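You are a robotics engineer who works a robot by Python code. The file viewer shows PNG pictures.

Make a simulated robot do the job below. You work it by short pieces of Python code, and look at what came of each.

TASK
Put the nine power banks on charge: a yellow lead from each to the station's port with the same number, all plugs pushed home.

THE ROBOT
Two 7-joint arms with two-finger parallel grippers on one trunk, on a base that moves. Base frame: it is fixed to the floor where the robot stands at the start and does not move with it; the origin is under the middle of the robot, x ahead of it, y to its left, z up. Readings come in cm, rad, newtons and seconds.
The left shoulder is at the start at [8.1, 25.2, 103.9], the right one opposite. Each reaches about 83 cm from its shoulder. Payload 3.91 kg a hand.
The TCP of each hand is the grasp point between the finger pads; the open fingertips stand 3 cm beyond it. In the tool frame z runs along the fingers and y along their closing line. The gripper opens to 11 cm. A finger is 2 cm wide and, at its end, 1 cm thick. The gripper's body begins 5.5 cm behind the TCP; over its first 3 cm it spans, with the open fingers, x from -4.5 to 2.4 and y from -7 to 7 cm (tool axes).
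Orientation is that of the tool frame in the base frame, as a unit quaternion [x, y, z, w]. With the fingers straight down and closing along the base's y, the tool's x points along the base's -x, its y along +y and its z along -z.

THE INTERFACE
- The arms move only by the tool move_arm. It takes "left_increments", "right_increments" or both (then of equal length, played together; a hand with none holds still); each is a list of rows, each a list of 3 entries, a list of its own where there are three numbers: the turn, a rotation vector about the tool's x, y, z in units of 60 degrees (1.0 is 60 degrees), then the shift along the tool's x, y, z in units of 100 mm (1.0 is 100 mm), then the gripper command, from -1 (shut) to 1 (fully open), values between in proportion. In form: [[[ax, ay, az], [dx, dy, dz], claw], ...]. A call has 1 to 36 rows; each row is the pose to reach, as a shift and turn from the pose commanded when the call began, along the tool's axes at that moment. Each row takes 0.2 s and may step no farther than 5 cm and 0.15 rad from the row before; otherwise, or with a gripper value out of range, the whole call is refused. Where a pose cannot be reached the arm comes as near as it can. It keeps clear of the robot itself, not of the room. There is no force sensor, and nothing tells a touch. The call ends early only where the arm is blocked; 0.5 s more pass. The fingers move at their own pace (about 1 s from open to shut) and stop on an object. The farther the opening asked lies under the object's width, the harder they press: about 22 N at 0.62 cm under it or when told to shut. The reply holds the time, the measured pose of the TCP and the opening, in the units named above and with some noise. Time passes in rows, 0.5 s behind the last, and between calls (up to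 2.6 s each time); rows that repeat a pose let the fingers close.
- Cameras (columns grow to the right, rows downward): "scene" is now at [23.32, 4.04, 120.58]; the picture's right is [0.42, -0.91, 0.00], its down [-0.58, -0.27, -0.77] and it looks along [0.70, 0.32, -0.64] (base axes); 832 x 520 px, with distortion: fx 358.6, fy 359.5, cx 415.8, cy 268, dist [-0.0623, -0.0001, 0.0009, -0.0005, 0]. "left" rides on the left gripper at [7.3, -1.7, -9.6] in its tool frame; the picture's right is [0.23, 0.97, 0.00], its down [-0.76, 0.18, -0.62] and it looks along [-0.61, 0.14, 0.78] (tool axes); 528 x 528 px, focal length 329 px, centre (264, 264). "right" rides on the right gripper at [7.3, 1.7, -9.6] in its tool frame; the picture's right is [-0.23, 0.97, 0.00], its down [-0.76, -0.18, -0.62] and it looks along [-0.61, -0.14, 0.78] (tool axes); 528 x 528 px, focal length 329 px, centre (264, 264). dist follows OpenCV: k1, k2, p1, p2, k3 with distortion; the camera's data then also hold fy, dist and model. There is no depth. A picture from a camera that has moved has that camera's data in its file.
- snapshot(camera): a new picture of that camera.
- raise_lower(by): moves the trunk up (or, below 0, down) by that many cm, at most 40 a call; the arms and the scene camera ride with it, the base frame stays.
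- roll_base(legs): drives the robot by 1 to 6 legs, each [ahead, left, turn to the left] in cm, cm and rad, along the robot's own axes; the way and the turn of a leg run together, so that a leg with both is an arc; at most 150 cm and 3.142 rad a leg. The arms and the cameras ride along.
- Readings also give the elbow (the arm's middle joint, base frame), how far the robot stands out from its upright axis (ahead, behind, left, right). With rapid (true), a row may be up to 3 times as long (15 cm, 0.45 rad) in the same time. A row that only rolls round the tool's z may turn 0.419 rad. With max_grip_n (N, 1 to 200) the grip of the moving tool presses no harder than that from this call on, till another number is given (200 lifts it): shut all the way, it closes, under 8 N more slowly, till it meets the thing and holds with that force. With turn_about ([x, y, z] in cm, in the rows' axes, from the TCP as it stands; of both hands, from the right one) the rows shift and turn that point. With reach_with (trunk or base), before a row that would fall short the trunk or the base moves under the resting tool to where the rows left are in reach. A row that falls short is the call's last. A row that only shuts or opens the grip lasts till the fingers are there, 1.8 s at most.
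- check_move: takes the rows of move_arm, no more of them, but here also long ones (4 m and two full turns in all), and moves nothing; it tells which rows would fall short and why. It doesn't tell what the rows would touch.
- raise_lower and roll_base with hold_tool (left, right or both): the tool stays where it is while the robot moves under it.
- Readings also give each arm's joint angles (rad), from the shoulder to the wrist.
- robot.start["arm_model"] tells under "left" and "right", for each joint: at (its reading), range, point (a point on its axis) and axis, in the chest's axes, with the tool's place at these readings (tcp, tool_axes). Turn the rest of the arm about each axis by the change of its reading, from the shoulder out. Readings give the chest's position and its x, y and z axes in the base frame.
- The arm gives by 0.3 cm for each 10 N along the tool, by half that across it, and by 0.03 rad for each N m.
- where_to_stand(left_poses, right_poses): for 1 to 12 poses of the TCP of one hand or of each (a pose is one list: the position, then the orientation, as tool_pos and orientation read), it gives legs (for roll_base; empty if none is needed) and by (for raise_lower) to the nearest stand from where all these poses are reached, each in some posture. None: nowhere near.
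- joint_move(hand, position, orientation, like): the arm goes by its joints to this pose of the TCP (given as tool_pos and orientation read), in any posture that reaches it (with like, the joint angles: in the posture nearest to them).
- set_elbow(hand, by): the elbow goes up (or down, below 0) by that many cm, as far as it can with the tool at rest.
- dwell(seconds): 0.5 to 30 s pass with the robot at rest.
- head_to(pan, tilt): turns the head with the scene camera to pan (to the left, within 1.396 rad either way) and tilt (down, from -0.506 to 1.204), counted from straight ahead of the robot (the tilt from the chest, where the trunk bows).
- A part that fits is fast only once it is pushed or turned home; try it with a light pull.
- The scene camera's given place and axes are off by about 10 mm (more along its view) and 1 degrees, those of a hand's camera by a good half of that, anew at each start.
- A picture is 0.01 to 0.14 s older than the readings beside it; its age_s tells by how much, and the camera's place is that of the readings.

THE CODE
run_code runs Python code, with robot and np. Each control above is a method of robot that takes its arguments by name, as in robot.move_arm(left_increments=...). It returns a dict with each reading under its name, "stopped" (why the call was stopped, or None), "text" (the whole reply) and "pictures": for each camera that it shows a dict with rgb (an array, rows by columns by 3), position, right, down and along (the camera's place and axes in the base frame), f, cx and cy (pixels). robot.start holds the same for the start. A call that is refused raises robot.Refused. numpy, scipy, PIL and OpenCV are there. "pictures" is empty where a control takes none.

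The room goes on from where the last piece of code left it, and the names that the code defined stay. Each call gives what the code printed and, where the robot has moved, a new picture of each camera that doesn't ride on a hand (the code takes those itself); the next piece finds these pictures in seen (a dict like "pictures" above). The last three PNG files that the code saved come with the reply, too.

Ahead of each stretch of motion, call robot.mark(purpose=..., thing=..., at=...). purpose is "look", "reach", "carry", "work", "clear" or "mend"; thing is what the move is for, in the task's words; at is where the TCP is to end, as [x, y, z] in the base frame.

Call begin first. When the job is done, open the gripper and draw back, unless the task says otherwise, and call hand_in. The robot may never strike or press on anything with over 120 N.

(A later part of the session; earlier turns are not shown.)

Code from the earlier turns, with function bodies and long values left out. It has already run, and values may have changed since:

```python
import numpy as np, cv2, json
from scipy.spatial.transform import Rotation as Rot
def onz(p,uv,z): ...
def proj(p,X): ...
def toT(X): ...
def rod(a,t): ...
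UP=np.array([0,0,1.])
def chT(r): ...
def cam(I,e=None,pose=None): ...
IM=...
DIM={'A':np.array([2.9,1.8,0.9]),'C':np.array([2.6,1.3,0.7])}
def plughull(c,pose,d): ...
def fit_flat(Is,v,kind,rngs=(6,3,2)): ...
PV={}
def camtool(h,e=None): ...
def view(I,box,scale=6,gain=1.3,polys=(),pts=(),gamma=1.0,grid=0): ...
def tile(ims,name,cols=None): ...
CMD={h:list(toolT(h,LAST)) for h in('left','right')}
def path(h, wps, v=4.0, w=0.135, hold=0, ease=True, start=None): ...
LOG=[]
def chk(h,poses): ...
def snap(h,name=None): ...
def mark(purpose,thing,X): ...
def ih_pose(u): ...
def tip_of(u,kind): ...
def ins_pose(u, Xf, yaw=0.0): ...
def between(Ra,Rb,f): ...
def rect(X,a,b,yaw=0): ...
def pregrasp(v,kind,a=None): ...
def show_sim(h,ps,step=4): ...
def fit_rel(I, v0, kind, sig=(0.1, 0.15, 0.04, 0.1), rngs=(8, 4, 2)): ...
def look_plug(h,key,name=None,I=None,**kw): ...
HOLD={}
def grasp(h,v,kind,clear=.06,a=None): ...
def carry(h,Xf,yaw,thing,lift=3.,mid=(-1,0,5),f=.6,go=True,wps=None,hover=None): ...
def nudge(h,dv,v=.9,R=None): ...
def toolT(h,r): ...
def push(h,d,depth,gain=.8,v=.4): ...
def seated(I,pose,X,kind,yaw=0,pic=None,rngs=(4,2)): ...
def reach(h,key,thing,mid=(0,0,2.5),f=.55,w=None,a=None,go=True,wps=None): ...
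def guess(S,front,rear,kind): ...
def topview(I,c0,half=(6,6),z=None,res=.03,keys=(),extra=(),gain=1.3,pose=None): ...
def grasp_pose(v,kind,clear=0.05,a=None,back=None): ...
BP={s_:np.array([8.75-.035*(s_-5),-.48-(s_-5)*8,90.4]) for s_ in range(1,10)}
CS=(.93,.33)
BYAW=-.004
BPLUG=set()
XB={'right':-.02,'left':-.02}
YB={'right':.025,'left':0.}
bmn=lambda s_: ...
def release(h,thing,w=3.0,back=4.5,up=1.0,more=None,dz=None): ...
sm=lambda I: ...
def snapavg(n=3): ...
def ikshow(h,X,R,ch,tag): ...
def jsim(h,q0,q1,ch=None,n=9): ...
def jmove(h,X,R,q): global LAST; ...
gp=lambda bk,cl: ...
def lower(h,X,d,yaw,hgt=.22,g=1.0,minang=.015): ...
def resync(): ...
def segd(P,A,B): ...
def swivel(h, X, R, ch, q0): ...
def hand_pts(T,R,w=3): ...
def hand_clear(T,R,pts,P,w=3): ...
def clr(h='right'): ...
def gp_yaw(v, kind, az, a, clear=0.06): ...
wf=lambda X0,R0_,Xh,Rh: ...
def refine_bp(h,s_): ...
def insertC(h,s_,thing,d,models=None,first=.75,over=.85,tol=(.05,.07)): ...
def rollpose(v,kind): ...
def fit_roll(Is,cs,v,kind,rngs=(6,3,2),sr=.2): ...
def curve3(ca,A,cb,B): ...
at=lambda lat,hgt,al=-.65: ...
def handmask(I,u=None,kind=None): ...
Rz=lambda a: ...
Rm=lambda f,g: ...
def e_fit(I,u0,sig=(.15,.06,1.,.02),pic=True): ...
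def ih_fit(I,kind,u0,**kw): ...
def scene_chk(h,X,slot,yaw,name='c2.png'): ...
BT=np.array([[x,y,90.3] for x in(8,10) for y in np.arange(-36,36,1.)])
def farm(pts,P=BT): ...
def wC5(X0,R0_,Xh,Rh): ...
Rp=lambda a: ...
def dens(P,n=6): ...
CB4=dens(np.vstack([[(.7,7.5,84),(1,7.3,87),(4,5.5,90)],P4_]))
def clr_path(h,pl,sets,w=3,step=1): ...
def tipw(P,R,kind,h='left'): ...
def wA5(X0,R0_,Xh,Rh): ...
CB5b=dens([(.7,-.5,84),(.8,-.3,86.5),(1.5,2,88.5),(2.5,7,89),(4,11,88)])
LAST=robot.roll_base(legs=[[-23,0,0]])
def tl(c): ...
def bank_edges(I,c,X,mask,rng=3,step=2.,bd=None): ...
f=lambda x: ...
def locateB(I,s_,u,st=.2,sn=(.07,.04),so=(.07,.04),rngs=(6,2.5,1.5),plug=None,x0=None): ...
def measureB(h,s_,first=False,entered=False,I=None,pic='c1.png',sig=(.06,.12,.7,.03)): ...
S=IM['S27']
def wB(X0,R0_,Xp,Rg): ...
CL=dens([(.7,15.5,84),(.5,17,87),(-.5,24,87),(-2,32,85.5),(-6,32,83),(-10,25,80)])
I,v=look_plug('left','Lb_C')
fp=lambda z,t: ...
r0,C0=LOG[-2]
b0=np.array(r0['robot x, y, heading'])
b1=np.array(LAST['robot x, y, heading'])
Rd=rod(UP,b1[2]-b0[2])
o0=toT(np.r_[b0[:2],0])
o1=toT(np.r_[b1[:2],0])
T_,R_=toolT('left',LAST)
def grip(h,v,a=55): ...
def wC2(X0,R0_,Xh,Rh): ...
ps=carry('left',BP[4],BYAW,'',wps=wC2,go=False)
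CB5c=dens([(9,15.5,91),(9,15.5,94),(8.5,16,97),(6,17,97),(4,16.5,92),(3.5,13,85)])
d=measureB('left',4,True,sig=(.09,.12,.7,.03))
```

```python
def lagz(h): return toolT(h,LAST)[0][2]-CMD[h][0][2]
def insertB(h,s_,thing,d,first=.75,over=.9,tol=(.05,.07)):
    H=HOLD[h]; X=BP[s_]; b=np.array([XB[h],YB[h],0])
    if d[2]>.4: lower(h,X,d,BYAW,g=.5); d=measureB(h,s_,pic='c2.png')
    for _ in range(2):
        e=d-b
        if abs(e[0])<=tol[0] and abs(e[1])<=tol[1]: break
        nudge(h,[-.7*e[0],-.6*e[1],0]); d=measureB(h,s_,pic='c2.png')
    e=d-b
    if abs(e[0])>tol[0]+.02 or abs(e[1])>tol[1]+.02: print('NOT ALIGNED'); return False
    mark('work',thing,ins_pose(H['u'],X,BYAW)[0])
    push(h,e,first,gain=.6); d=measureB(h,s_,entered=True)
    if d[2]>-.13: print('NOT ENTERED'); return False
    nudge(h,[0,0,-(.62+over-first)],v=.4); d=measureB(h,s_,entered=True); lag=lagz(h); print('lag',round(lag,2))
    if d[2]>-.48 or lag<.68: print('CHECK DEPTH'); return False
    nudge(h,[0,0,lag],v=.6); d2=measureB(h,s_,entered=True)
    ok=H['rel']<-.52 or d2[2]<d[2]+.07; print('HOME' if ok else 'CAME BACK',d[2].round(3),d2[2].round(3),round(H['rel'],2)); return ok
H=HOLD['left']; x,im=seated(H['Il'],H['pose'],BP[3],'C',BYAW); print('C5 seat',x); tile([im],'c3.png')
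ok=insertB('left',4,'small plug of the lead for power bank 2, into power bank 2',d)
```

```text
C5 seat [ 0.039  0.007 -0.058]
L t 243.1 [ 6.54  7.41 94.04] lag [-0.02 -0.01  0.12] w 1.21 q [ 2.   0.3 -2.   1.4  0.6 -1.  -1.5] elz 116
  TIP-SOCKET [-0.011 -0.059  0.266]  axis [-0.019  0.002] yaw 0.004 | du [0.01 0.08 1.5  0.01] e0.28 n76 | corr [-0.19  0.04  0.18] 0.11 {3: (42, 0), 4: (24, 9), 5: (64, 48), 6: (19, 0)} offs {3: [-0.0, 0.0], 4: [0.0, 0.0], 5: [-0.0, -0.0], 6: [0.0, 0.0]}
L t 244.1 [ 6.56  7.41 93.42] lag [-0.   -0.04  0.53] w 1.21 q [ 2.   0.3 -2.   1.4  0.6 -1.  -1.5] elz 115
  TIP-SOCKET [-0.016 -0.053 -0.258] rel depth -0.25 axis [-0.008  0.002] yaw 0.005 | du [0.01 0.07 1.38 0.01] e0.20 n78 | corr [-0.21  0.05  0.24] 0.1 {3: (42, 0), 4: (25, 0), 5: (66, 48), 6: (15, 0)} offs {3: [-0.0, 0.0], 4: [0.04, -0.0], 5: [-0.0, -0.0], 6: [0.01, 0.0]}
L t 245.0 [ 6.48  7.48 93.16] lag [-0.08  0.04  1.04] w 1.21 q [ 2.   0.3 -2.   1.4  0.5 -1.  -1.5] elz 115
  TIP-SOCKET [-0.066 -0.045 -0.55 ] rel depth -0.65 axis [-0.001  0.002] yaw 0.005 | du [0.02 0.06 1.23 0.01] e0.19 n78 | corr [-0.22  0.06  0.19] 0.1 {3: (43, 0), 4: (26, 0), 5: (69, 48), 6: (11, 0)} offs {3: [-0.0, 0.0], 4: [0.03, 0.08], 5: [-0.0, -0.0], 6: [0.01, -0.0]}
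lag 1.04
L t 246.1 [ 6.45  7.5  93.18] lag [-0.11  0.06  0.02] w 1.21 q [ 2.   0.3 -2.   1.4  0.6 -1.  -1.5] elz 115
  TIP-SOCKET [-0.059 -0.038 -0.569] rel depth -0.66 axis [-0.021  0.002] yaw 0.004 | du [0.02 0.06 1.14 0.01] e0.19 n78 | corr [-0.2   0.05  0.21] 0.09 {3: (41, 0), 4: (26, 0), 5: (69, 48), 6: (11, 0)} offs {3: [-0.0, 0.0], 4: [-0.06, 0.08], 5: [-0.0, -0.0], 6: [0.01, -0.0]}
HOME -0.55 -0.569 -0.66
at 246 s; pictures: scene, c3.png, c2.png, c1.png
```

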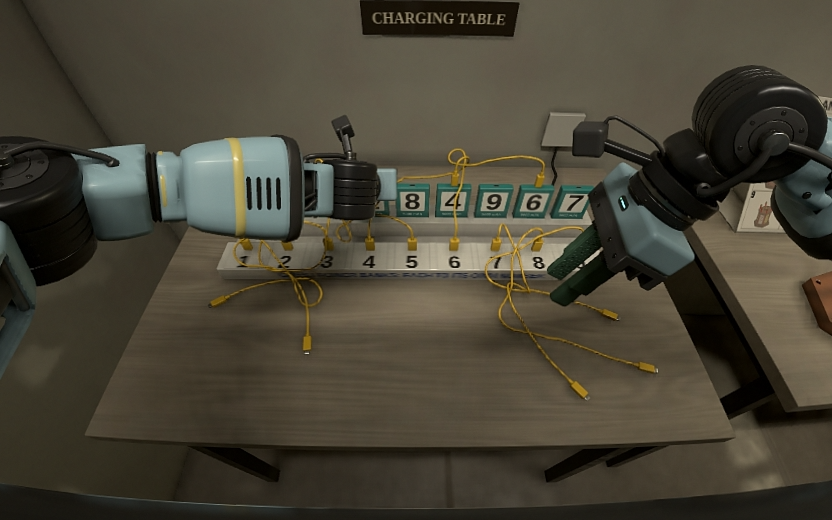

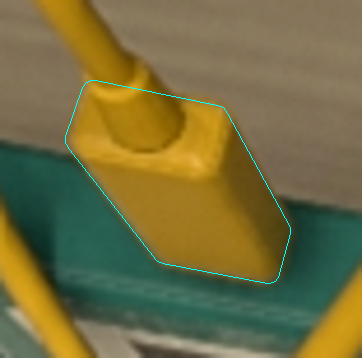

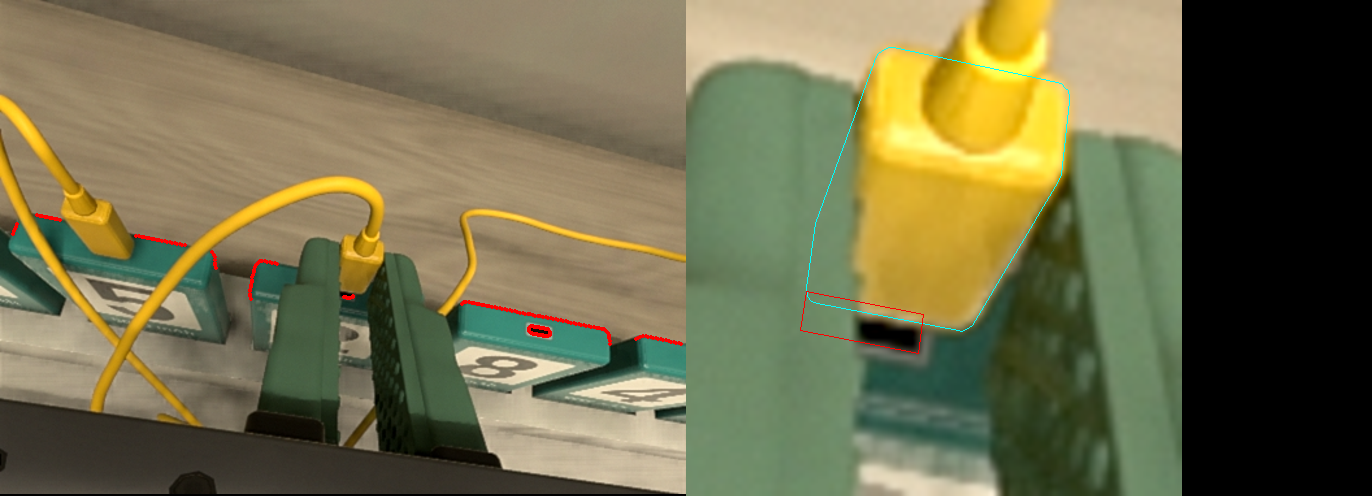

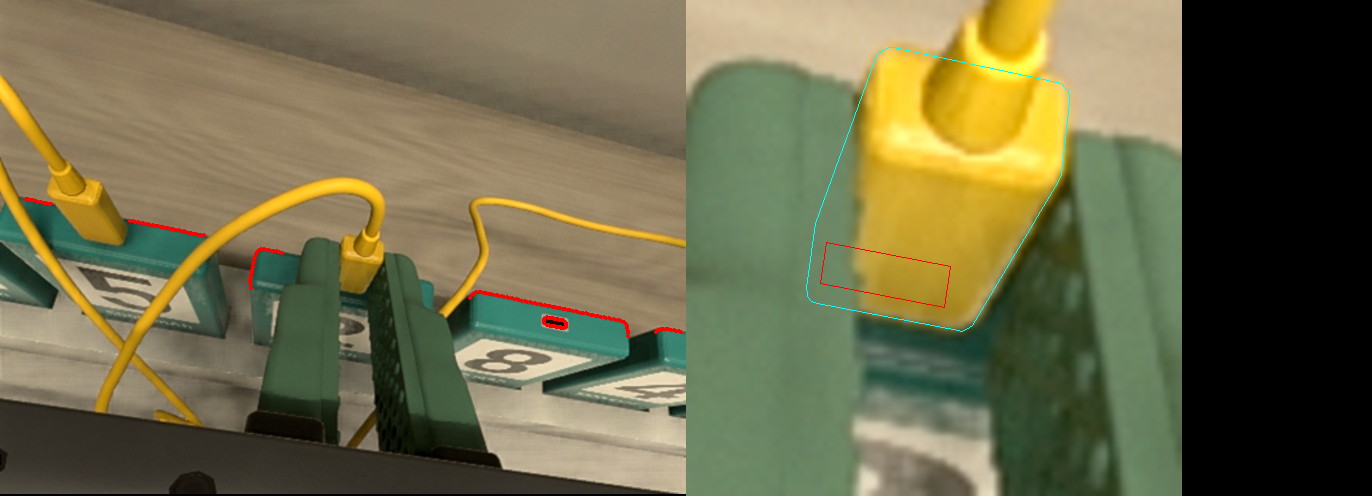

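```python
BPLUG.add(4); S=snapavg(); IM['S28']=S
for k,fr,re in(('La_C',(211,304),(226,297)),('Lc_C',(307,349),(308,336))):
    v=guess(S,fr,re,'C'); v2,Es,e=fit_flat([S],v,'C',(4,2,2)); print(k,PV[k],'->',v2,round(e,2)); PV[k]=v2
tile([view(S,(195,205,375,365),6,1.5,grid=10),topview(S,(-10,26),(14,14),res=.03,keys=['La_C','Lc_C'],gain=1.5)],'c1.png')
```

```text
La_C [-10.158  36.224   2.213] -> [-10.196  36.435   2.229] 0.38
Lc_C [-19.309  17.792  -2.764] -> [-18.9    17.144  -3.031] 0.35
at 246 s; pictures: none, as the robot has not moved
```

```python
tile([view(S,(195,205,375,365),6,1.5,grid=10)],'c1.png'); tile([topview(S,(-10,26),(14,14),res=.03,keys=['La_C','Lc_C'],gain=1.5)],'c2.png')
```

```text
at 246 s; pictures: c1.png, c2.png
```

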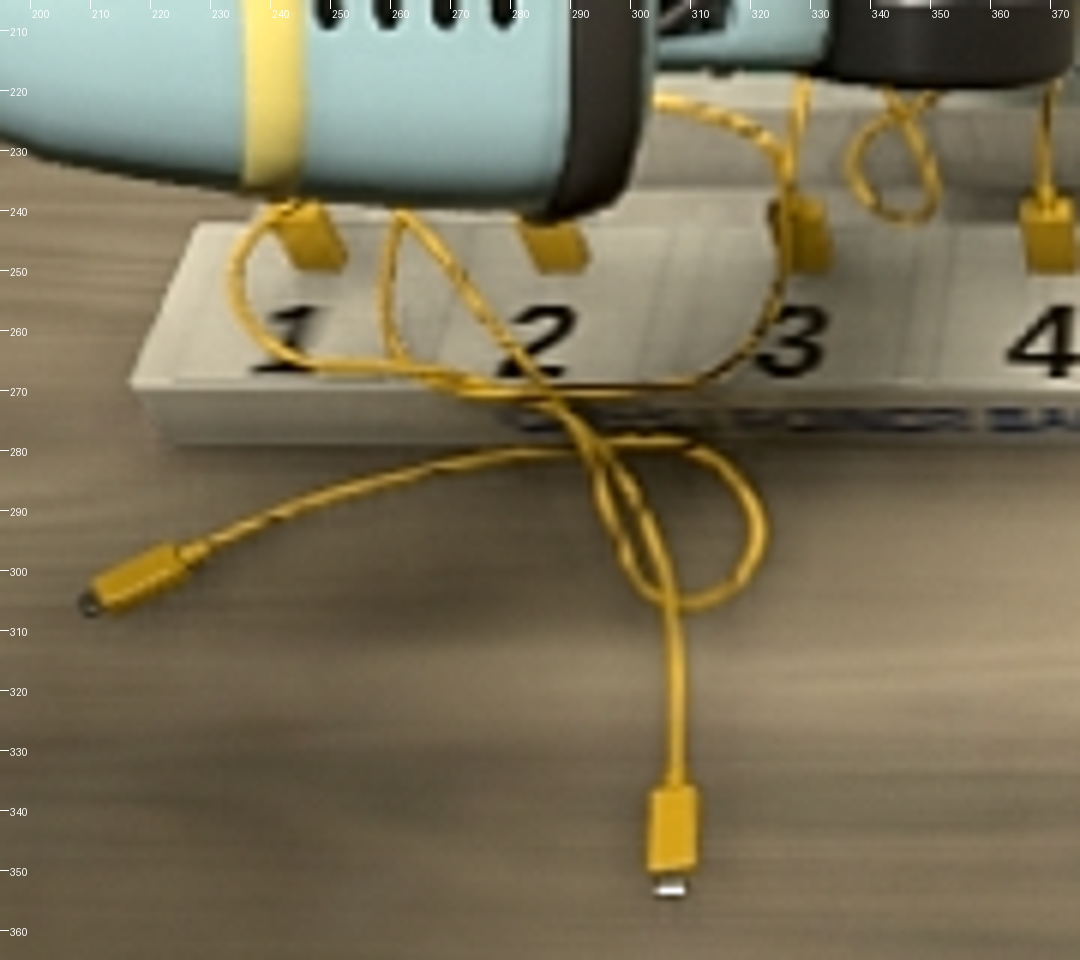

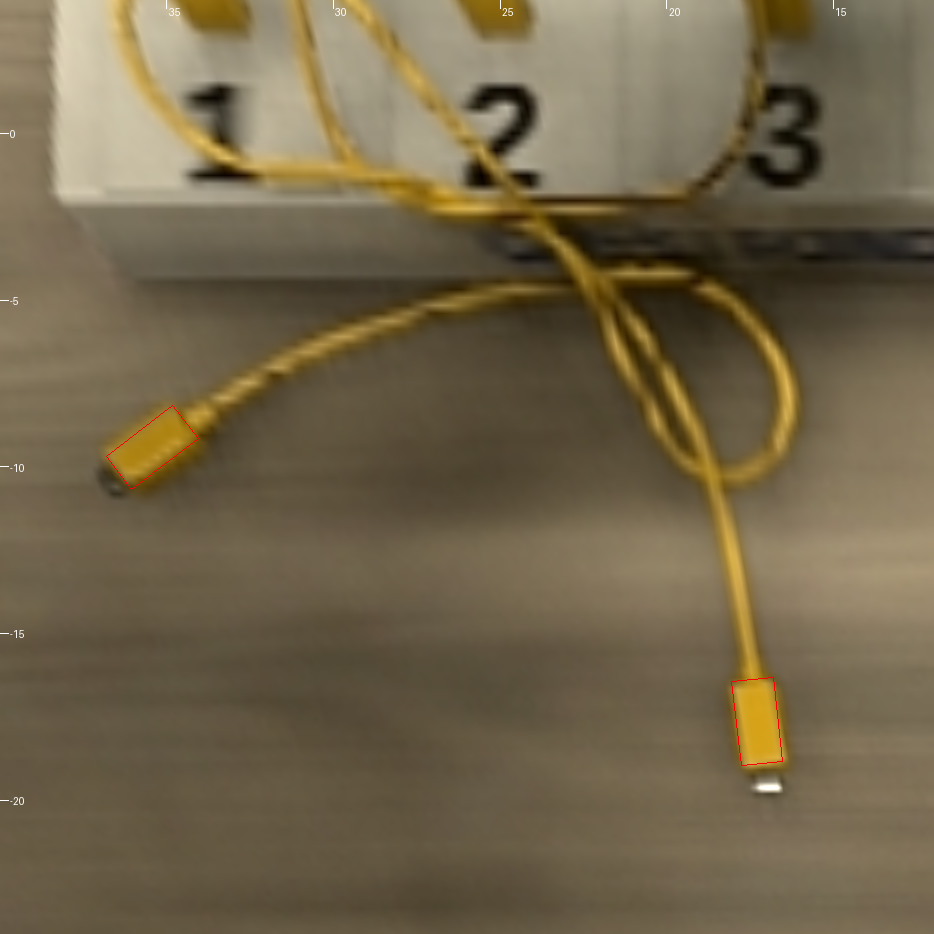

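```python
X,R=CMD['left']; Xp,Rg=pregrasp(PV['Lc_C'],'C',65)
more=[(np.array([-4.,7.8,100.5]),between(R,Rg,.15),2.8),(np.array([-14.,13.5,98.]),between(R,Rg,.55),2.8)]
pp=path('left',[(X-2.2*R[:,2]+[0,0,.2],R,2.8),(X-4.5*R[:,2]+[0,0,1.],R,2.8)]+more,v=2.8,start=(X,R,2.8)); show_sim('left',pp)
if 'every row' in chk('left',pp):
    release('left','small plug of the lead for power bank 2',w=2.8,more=more,dz=0)
    S=snapavg(); IM['S29']=S; I=snap('left','L29'); tile([view(S,(195,140,395,340),5,1.4,grid=10)],'c1.png'); tile([view(I,(0,0,528,380),2.4,1.2,grid=25)],'c2.png')
```

```text
rows 11 max err 0.0 min margin 0.57 max dq 0.17 end q [ 2.06  0.63 -1.67  1.93  1.43 -1.44 -1.77] el [-29.  42. 119.] wr [-18.  14. 117.] | every row is in reach
L t 249.2 [-13.88  13.46  98.18] lag [ 0.12 -0.04  0.18] w 2.81 q [ 2.1  0.6 -1.8  1.9  1.5 -1.4 -1.8] elz 121
at 249 s; pictures: scene, c1.png, c2.png
```

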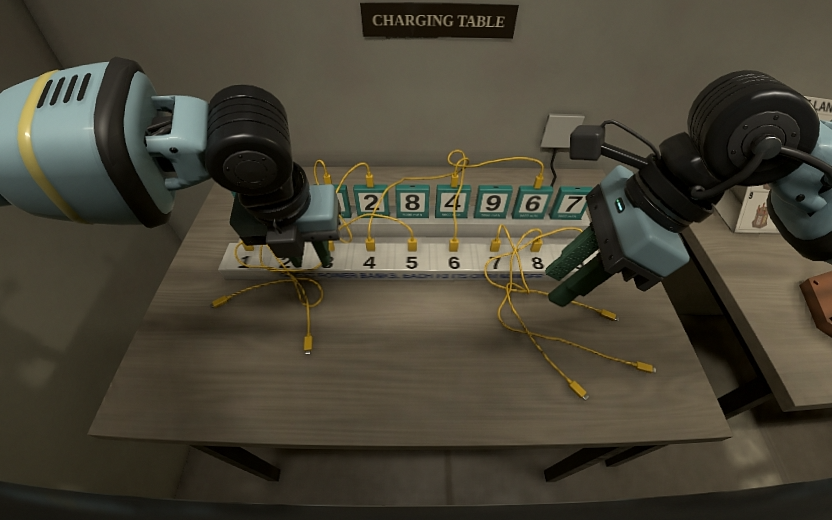

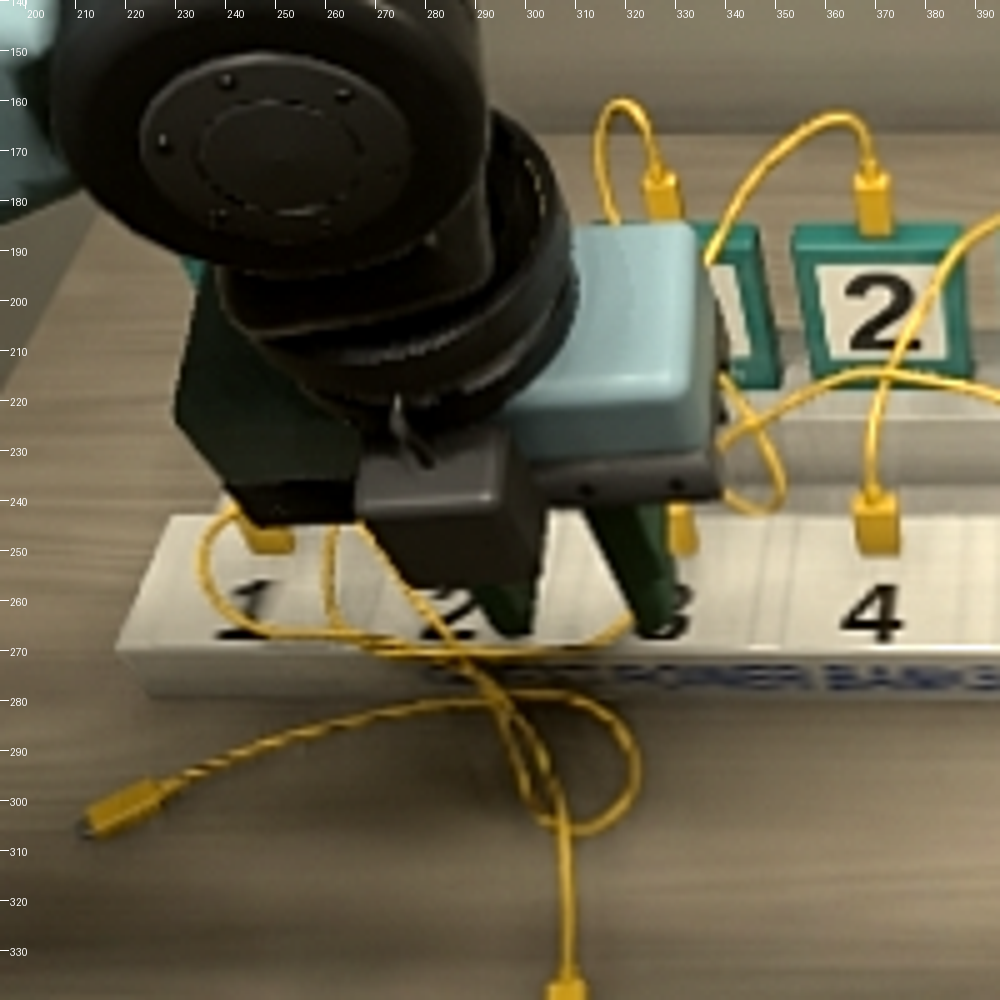

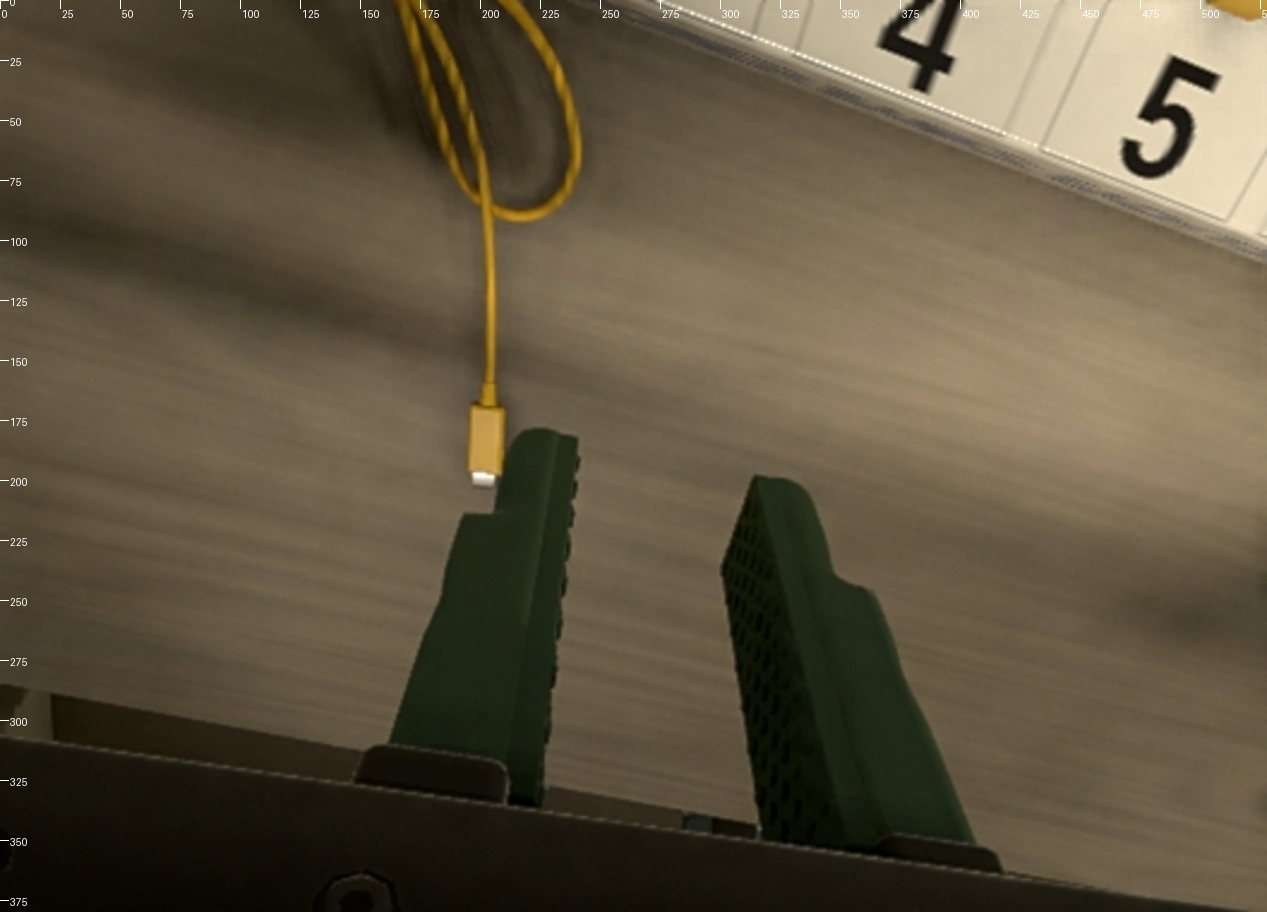

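```python
I_,p_=HOLD['left']['ims'][-1]; B=np.array([(371,232),(379,205),(358,182),(315,182),(245,215),(185,268),(130,335),(103,385),(96,410)])/1.3
P1=curve3(cam(I_,pose=p_),B[[1,3,4,5,6,7,8]],cam(IM['S29']),[(369,172),(367,165),(362,163),(353,168),(343,180),(336,193),(331,207),(328,220),(326,245),(321,262)]); print(P1)
cs=cam(IM['S28'])
for uv in((326,245),(321,262),(310,269),(287,271),(265,268),(259,250),(235,255),(250,266)): print(uv,[onz(cs,uv,z).round(1).tolist() for z in(82,84,86)])
v,E,e=fit_rel(IM['L29'],PV['Lc_C'],'C',sig=(.3,.3,.1,.05)); print(v,e)
```

```text
[[ 8.807  7.738 95.342]
 [ 9.323  9.298 94.946]
 [ 8.581 10.872 94.044]
 [ 7.318 12.246 92.94 ]
 [ 6.082 14.325 89.422]
 [ 4.359 14.652 89.281]
 [ 3.524 14.385 90.031]]
(326, 245) [[1.3, 16.3, 82.0], [-0.5, 15.6, 84.0], [-2.3, 14.9, 86.0]]
(321, 262) [[-2.9, 16.5, 82.0], [-4.5, 15.9, 84.0], [-6.2, 15.2, 86.0]]
(310, 269) [[-4.6, 18.3, 82.0], [-6.1, 17.6, 84.0], [-7.7, 16.8, 86.0]]
(287, 271) [[-5.0, 22.5, 82.0], [-6.6, 21.6, 84.0], [-8.1, 20.7, 86.0]]
(265, 268) [[-4.3, 26.8, 82.0], [-5.9, 25.7, 84.0], [-7.5, 24.6, 86.0]]
(259, 250) [[0.1, 29.1, 82.0], [-1.7, 27.9, 84.0], [-3.4, 26.8, 86.0]]
(235, 255) [[-1.2, 33.5, 82.0], [-2.9, 32.1, 84.0], [-4.6, 30.8, 86.0]]
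(250, 266) [[-3.9, 29.7, 82.0], [-5.4, 28.6, 84.0], [-7.0, 27.4, 86.0]]
[-18.986  16.938  -2.973  -0.004] 0.12162100232159614
at 249 s; pictures: none, as the robot has not moved
```

```python
PV['Lc_C']=v[:3].copy(); CB2=dens([(9,7.5,91),(9,7.5,95),(9,9.3,95.5),(7.3,12.2,93),(5,14.5,89.5),(1,15.5,85.5),(-3,16.3,83.5),(-5,18,83),(-6,22,83),(-5,26,83),(-1,28,84.5)])
def wL(X0,R0_,Xp,Rg): return [(Xp+[.3,-.8,6],between(R0_,Rg,.75),2.8)]
pl=reach('left','Lc_C','',w=2.8,a=62,go=False,wps=wL); Xg,Rg=grasp_pose(PV['Lc_C'],'C',a=62); clr_path('left',pl+[(Xg,Rg,2.8)],[CB2,CL,CB5c],step=2)
if 'every row' in chk('left',pl):
    reach('left','Lc_C','small plug of the lead for power bank 3',w=2.8,a=62,wps=wL); I,v=look_plug('left','Lc_C')
```

```text
rows 7 max err 0.0 min margin 0.44 max dq 0.13 end q [ 1.75  0.54 -1.69  1.38  1.84 -1.57 -2.16] el [-28.  40. 110.] wr [ -7.  19. 102.] | every row is in reach
[-14.7  14.8  96.3] [ 2.   0.6 -1.7  1.8  1.6 -1.4 -1.9] elz 118 [np.float64(13.4), np.float64(15.5), np.float64(13.4)] maxx -4.5 minz 93.2
[-15.4  16.4  92. ] [ 1.9  0.6 -1.7  1.6  1.8 -1.5 -2. ] elz 115 [np.float64(11.4), np.float64(11.4), np.float64(8.9)] maxx -2.2 minz 88.8
[-15.8  17.4  85.9] [ 1.8  0.6 -1.7  1.4  1.8 -1.6 -2.1] elz 111 [np.float64(4.8), np.float64(3.7), np.float64(4.8)] maxx -0.9 minz 82.8
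[-16.4  17.4  81.2] [ 1.7  0.5 -1.7  1.3  1.8 -1.5 -2.2] elz 108 [np.float64(0.6), np.float64(1.8), np.float64(5.3)] maxx -1.3 minz 78.1
rows 7 max err 0.0 min margin 0.44 max dq 0.13 end q [ 1.75  0.54 -1.69  1.38  1.84 -1.57 -2.16] el [-28.  40. 110.] wr [ -7.  19. 102.] | every row is in reach
L t 251.0 [-16.04  17.43  84.88] lag [-0.18 -0.04  0.08] w 2.81 q [ 1.8  0.5 -1.8  1.4  1.9 -1.5 -2.2] elz 112
Lc_C prior [-18.986  16.938  -2.973] hand [-18.995  17.148  -2.999  -0.022] med 0.16 125
at 251 s; pictures: scene, c1.png
```

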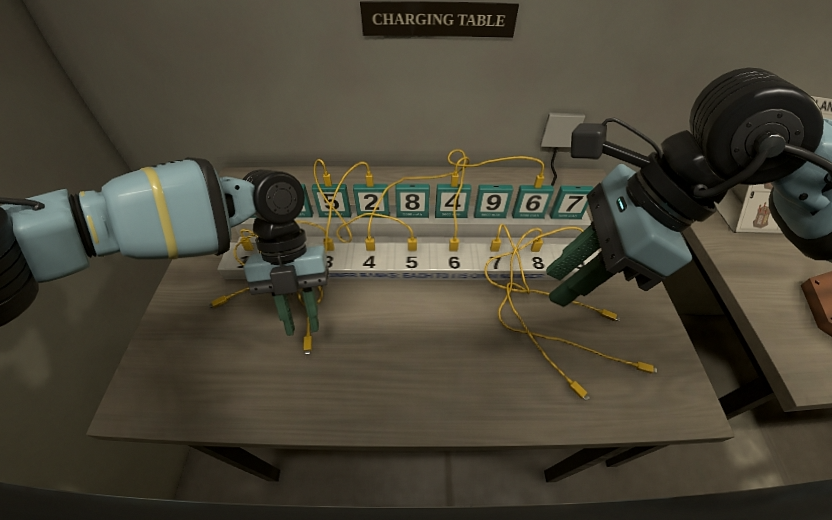

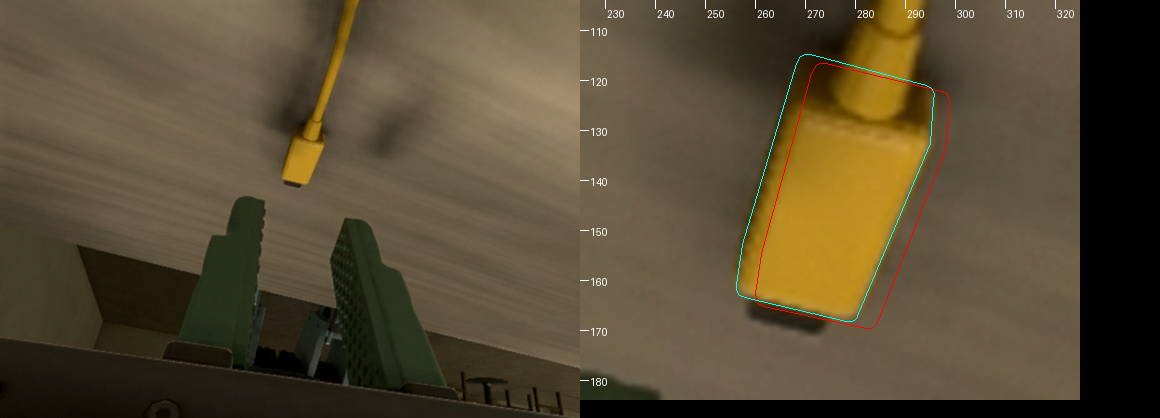

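```python
grip('left',v,a=62)
def wC3(X0,R0_,Xh,Rh):
    b=lambda f:between(R0_,Rh,f)
    return [(X0+[0,.2,3.5],R0_,None),(tipw((-16,24,87),b(.25),'C'),b(.25),None),(tipw((-7,32,92),b(.62),'C'),b(.62),None),(tipw((4,32.5,94),b(.92),'C'),b(.92),None)]
ps=carry('left',BP[1],BYAW,'',wps=wC3,go=False); clr_path('left',ps,[BT,CB2,CL,CB5c],w=1.2,step=2)
```

```text
L t 252.6 [-16.5   17.64  81.35] lag [-0.18  0.1   0.15] w 1.2 q [ 1.8  0.5 -1.9  1.4  1.9 -1.4 -2.2] elz 110
in hand [ 3.101 -2.339 62.097  0.   ] lateral 0.15
rows 16 max err 0.0 min margin 0.46 max dq 0.16 end q [ 1.66  0.89 -1.5   1.58  0.34 -0.73 -1.87] el [-35.  49. 110.] wr [-10.  32. 104.] | every row is in reach
[-16.3  18.   85.6] [ 1.8  0.6 -1.7  1.5  1.8 -1.5 -2.1] elz 111 [np.float64(9.7), np.float64(5.1), np.float64(4.1), np.float64(5.4)] maxx -1.5 minz 82.5
[-14.9  22.5  89.7] [ 1.9  0.8 -1.7  1.7  1.7 -1.5 -2.1] elz 114 [np.float64(12.5), np.float64(9.1), np.float64(8.1), np.float64(9.0)] maxx -2.4 minz 86.5
[-13.   26.7  92.6] [ 1.9  0.9 -1.6  1.8  1.5 -1.4 -2.1] elz 115 [np.float64(15.9), np.float64(9.1), np.float64(9.0), np.float64(12.6)] maxx -3.1 minz 89.5
[-10.3  30.6  95.1] [ 1.9  1.  -1.6  1.9  1.3 -1.3 -2.2] elz 115 [np.float64(16.4), np.float64(10.3), np.float64(9.3), np.float64(16.9)] maxx -2.9 minz 91.8
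[-6.8 32.2 96.5] [ 1.9  1.1 -1.6  1.9  1.1 -1.2 -2.1] elz 115 [np.float64(13.0), np.float64(10.5), np.float64(8.8), np.float64(16.2)] maxx -2.5 minz 93.3
[-2.3 32.5 97.3] [ 1.8  1.1 -1.5  1.9  0.8 -1.  -2.1] elz 114 [np.float64(9.3), np.float64(10.3), np.float64(8.6), np.float64(14.4)] maxx 0.6 minz 94.4
[ 3.6 32.2 96.8] [ 1.7  1.  -1.5  1.7  0.5 -0.8 -1.9] elz 112 [np.float64(4.7), np.float64(11.8), np.float64(10.0), np.float64(12.2)] maxx 6.6 minz 94.4
[ 6.3 31.5 94.9] [ 1.7  0.9 -1.5  1.6  0.3 -0.7 -1.9] elz 110 [np.float64(2.4), np.float64(9.1), np.float64(7.4), np.float64(9.9)] maxx 9.5 minz 92.7
at 253 s; pictures: scene, c1.png
```

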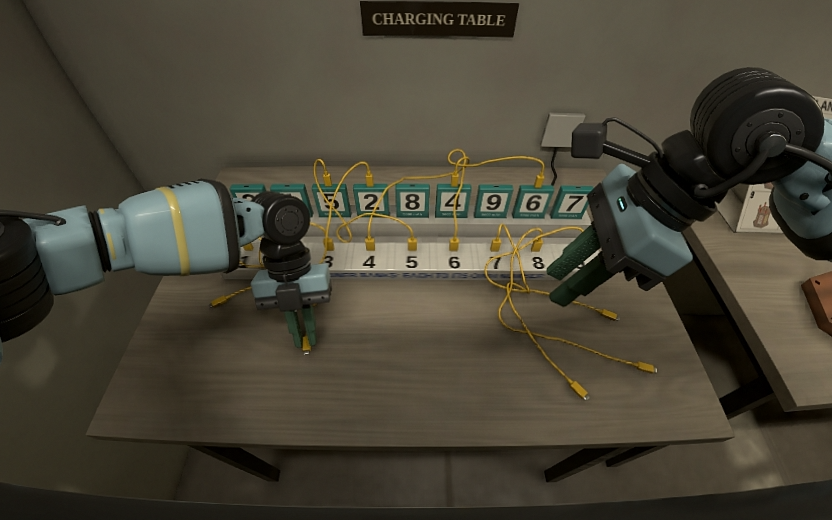

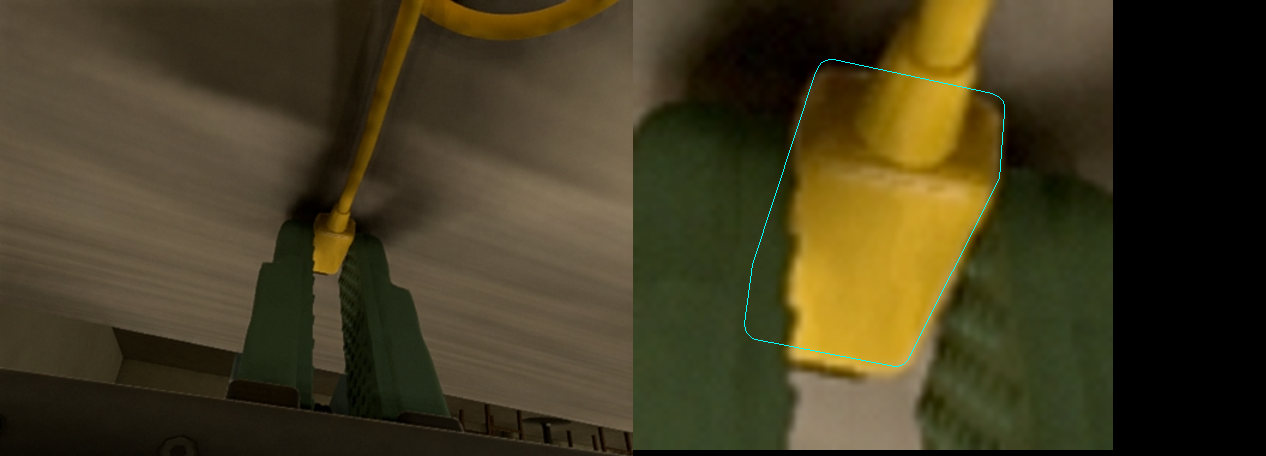

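```python
u,E,e=ih_fit(HOLD['left']['I'],'C',HOLD['left']['u'],sig=(.09,.1,.5,.03),mode='c',rngs=(4,2.5,1.5)); print(u,e,len(E)); HOLD['left']['u']=u
carry('left',BP[1],BYAW,'small plug of the lead for power bank 3',wps=wC3)
d=measureB('left',1,True,sig=(.09,.12,.7,.03))
```

```text
[ 2.794 -2.144 62.129 -0.056] 0.5032233241256452 63
rows 16 max err 0.0 min margin 0.46 max dq 0.16 end q [ 1.66  0.88 -1.5   1.57  0.33 -0.72 -1.87] el [-35.  49. 110.] wr [-10.  32. 104.] | every row is in reach
L t 256.2 [ 6.66 31.42 94.67] lag [ 0.08 -0.06 -0.01] w 1.2 q [ 1.8  0.9 -1.8  1.6  0.3 -0.7 -1.7] elz 113
  TIP-SOCKET [-0.126 -0.017  1.557]  axis [-0.064 -0.001] yaw 0.001 | du [0.14 0.07 3.8  0.01] e0.29 n78 | corr [-0.22  0.05  0.21] 0.09 {1: (21, 6), 2: (59, 48), 3: (21, 0)} offs {1: [0.01, 0.0], 2: [0.0, 0.0], 3: [0.02, -0.01]}
at 256 s; pictures: scene, c1.png
```

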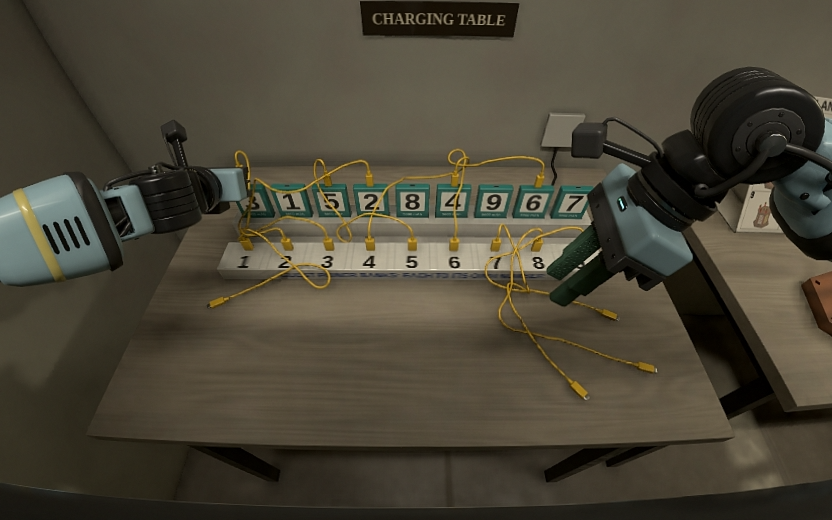

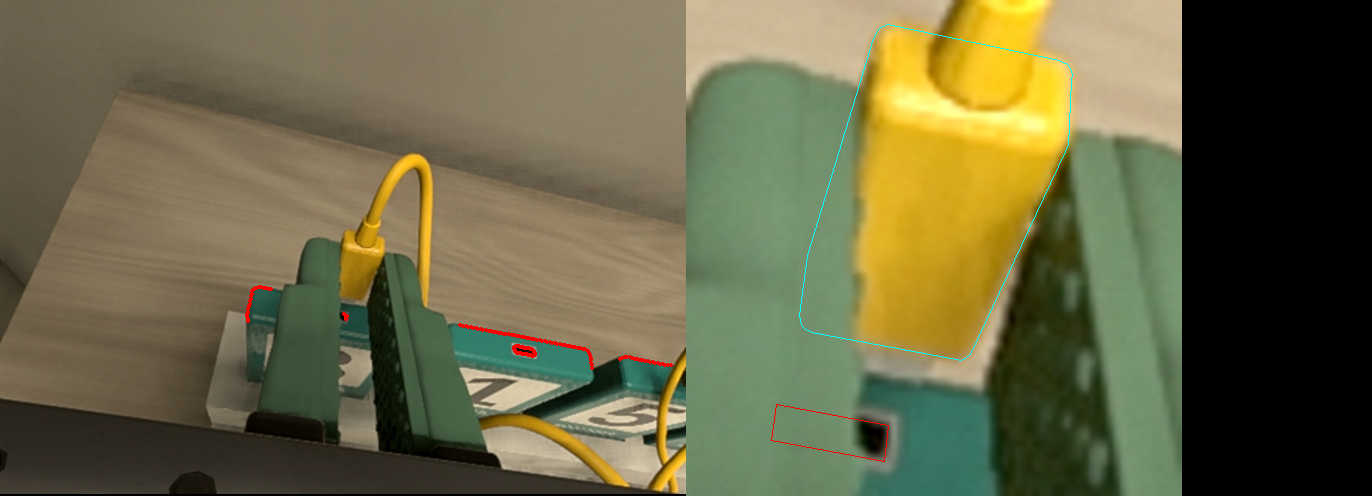

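```python
H=HOLD['left']; I=H['Il']; Ig=H['I']; H['u0']=np.array([3.12,-2.29,62.1,0]); H['u']=H['u0'].copy()
for sg in((.06,.08,.7,.03),(.06,.08,2.,.03),(.2,.2,2.,.03)): print(ih_fit(I,'C',H['u0'],sig=sg,rngs=(4,2,1.5))[::2])
for s_,(I_,p_) in enumerate(H['ims']): pass
d=measureB('left',1,True,I=I,sig=(.06,.08,1.,.03))
m=plughull(camtool('left'),ih_pose(H['u']),DIM['C']).mean(0); b=(m[0]-30,m[1]-35,m[0]+30,m[1]+45); Hh=plughull(camtool('left'),ih_pose(H['u']),DIM['C']); H0=plughull(camtool('left'),ih_pose(H['u0']),DIM['C'])
tile([view(J,b,11,1.3,gamma=.9,polys=[(Hh,'cyan'),(H0,'red')]) for J in(Ig,I)],'c2.png')
```

```text
(array([ 3.125, -2.136, 67.27 , -0.004]), np.float64(0.21525166875004398))
(array([ 3.146, -2.139, 67.588,  0.002]), np.float64(0.21809839159085811))
(array([ 3.184, -2.15 , 67.799,  0.01 ]), np.float64(0.2246066017154262))
  TIP-SOCKET [-0.041 -0.063  1.37 ]  axis [-0.09  -0.001] yaw 0.001 | du [0.02 0.15 5.34 0.  ] e0.23 n73 | corr [-0.21  0.05  0.21] 0.09 {1: (21, 6), 2: (59, 48), 3: (21, 0)} offs {1: [0.01, 0.0], 2: [0.01, 0.0], 3: [0.01, -0.0]}
at 256 s; pictures: c1.png, c2.png
```

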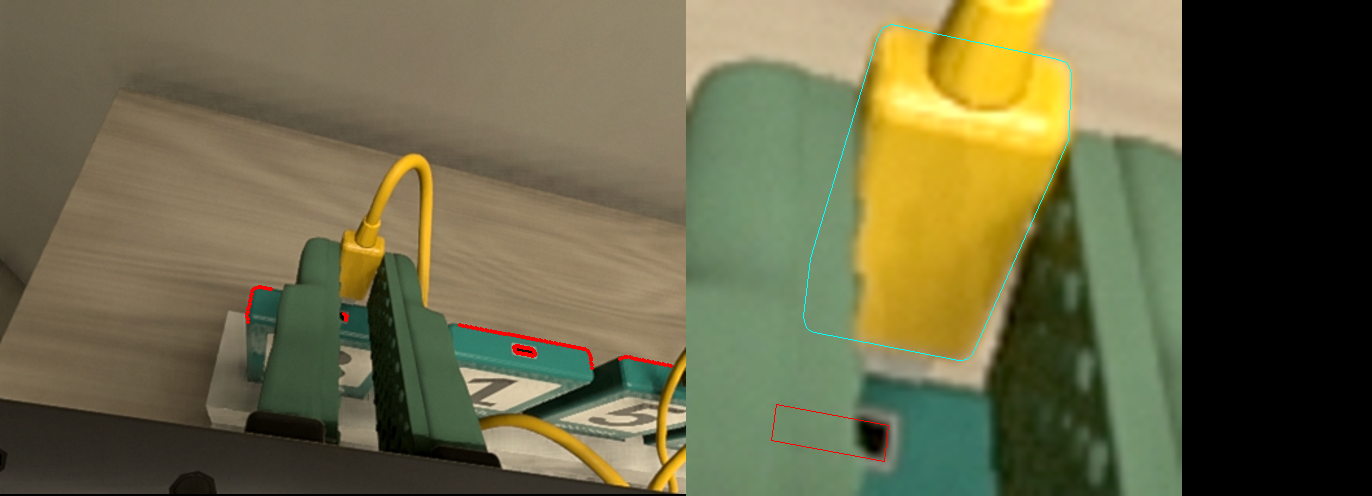

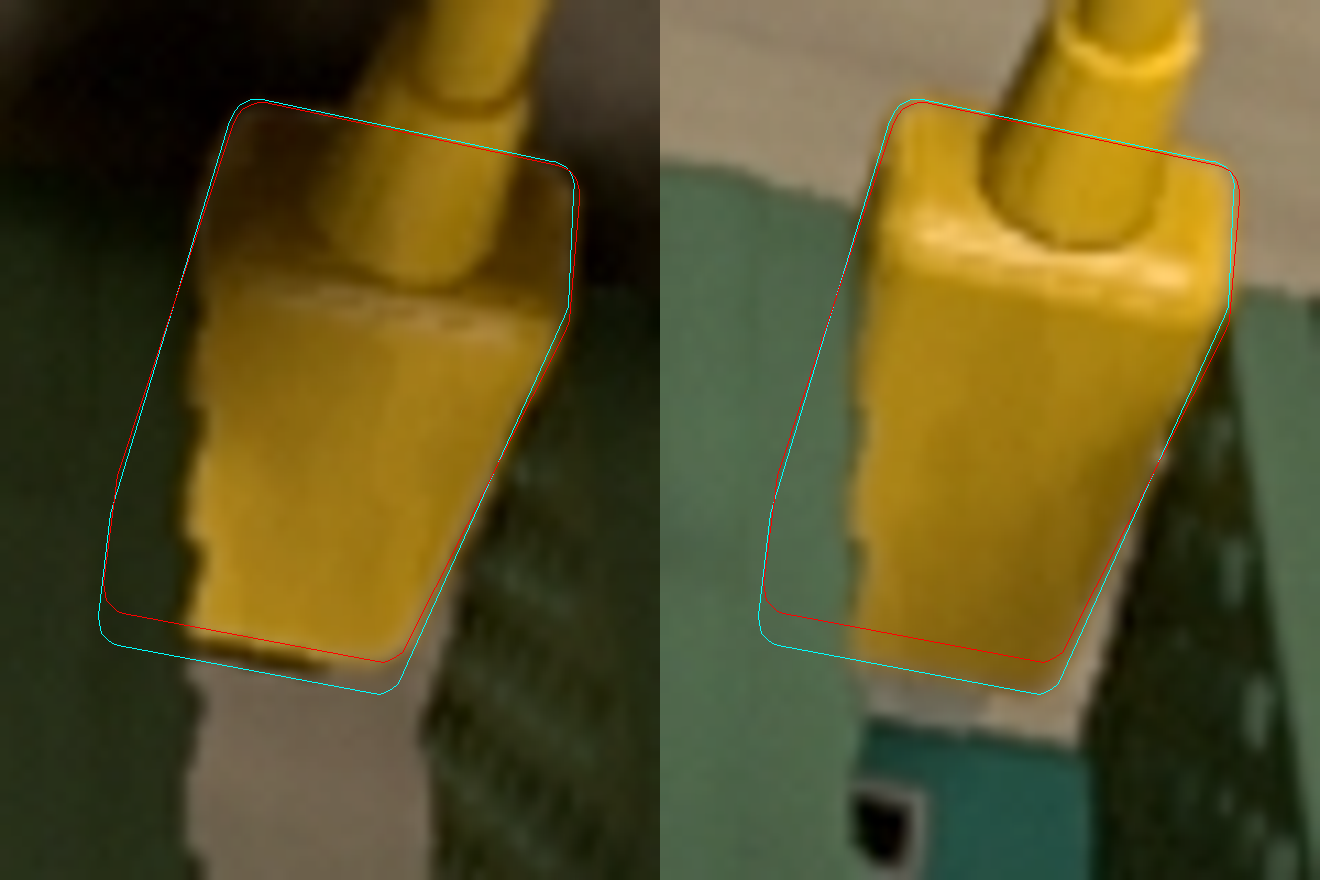

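```python
H['u']=np.array([3.135,-2.15,67.0,0.]); H['u0']=H['u'].copy(); d=H['pose'][0]+H['pose'][1]@tip_of(H['u'],'C')-BP[1]; print(d)
lower('left',BP[1],d,BYAW,hgt=.27,g=.85)
d=measureB('left',1,True,sig=(.04,.08,1.,.03))
S=snapavg(); tile([view(S,(195,135,395,320),5,1.4,grid=10)],'c2.png')
```

```text
[-0.025 -0.063  1.376]
L t 257.0 [ 6.32 31.51 93.43] lag [-0.05 -0.    0.06] w 1.2 q [ 1.8  0.9 -1.7  1.6  0.1 -0.7 -1.6] elz 111
  TIP-SOCKET [-0.21  -0.019  0.313]  axis [-0.035  0.   ] yaw 0.002 | du [0.01 0.03 1.25 0.01] e0.28 n76 | corr [-0.23  0.01  0.21] 0.09 {1: (24, 1), 2: (68, 48), 3: (17, 0)} offs {1: [0.01, 0.01], 2: [0.01, -0.0], 3: [0.01, -0.0]}
at 257 s; pictures: scene, c1.png, c2.png
```

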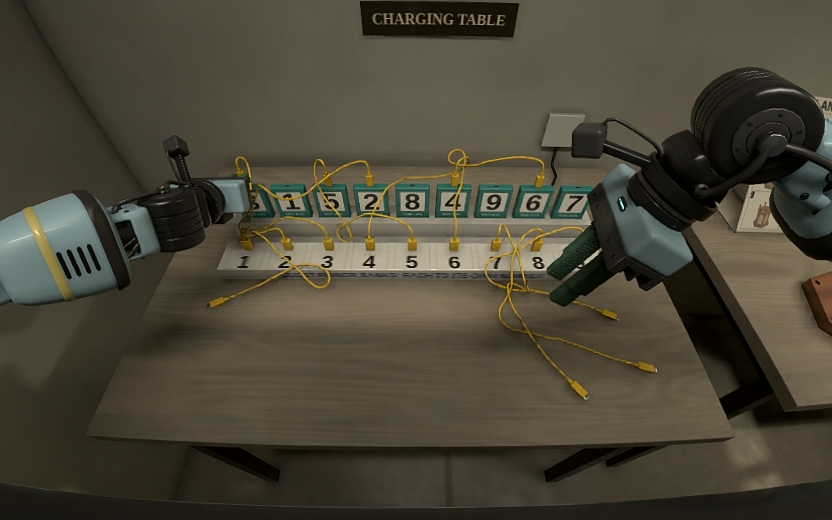

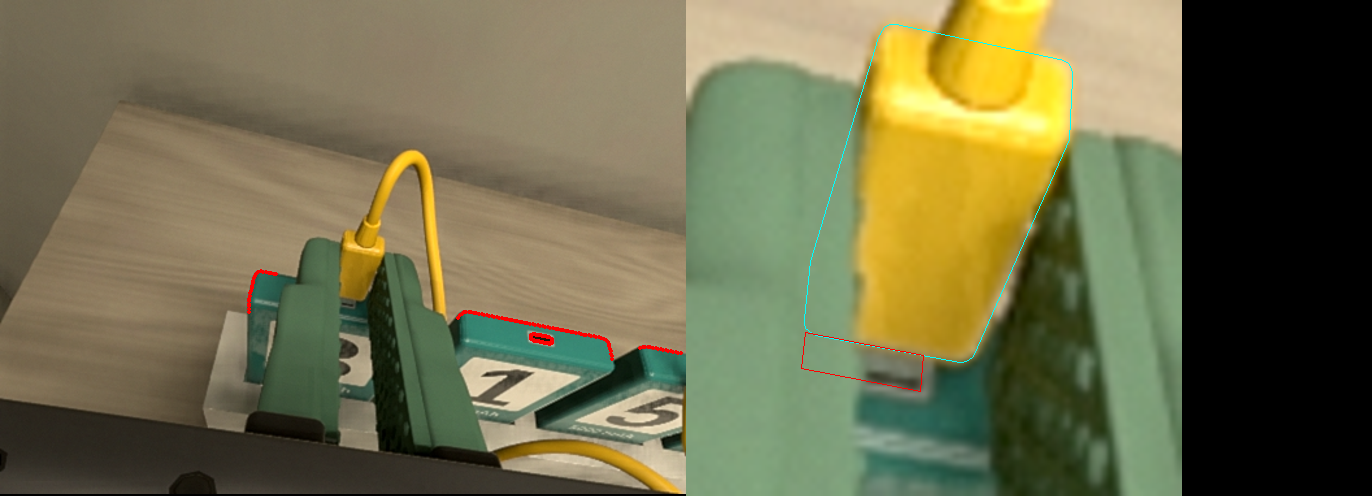

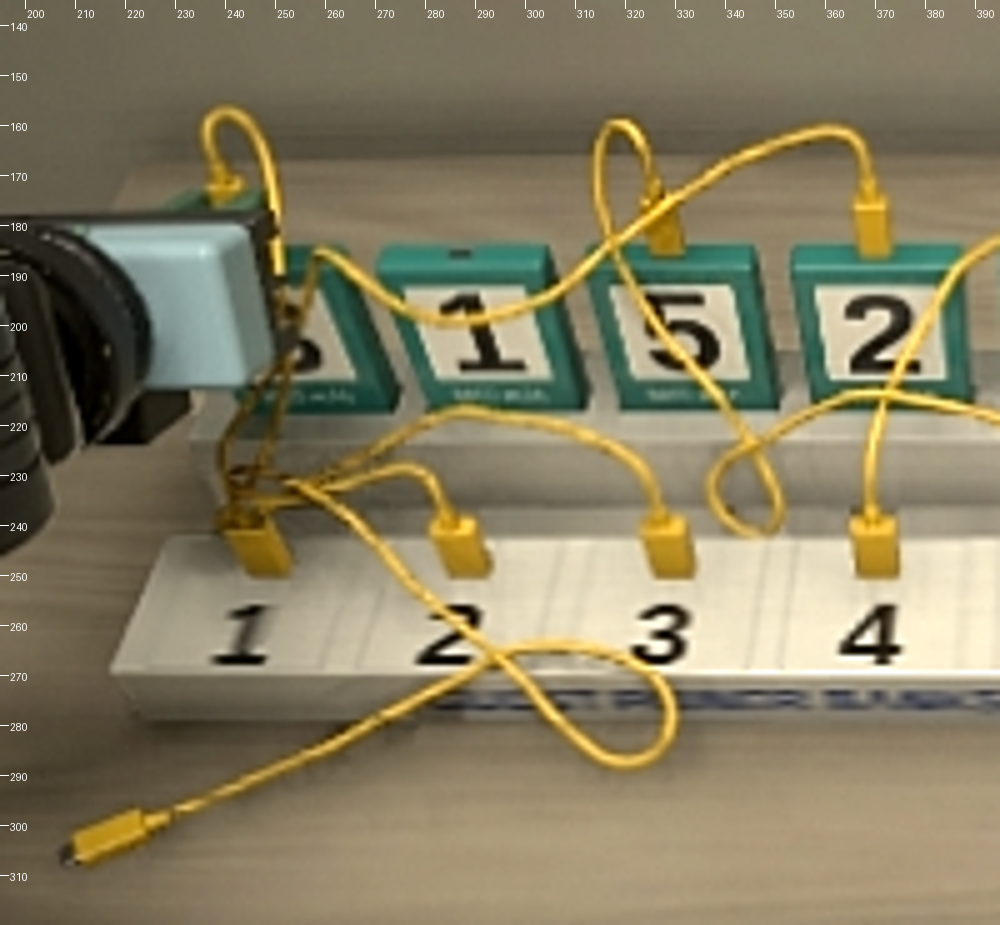

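```python
def tipview(h,s_,name='c2.png'):
    H=HOLD[h]; I=H['Il']; X,R=ih_pose(H['u']); c=camtool(h); T=proj(c,X+np.array([[0,-.41,.125],[.65,-.41,.125],[.65,.41,.125],[0,.41,.125]])@R.T); m=T.mean(0); b=(m[0]-20,m[1]-18,m[0]+20,m[1]+18)
    tile([view(I,b,22,1.5,gamma=.8),view(I,b,22,1.5,gamma=.8,polys=[(T,'yellow'),(plughull(c,(X,R),DIM['C']),'cyan'),(proj(cam(I,pose=H['pose']),rect(BP[s_],*CS,BYAW)),'red')])],name)
tipview('left',1); print(H['u'],BP[1])
```

```text
[ 3.145 -2.12  68.252  0.008] [ 9.198 31.53  90.25 ]
at 257 s; pictures: c2.png
```

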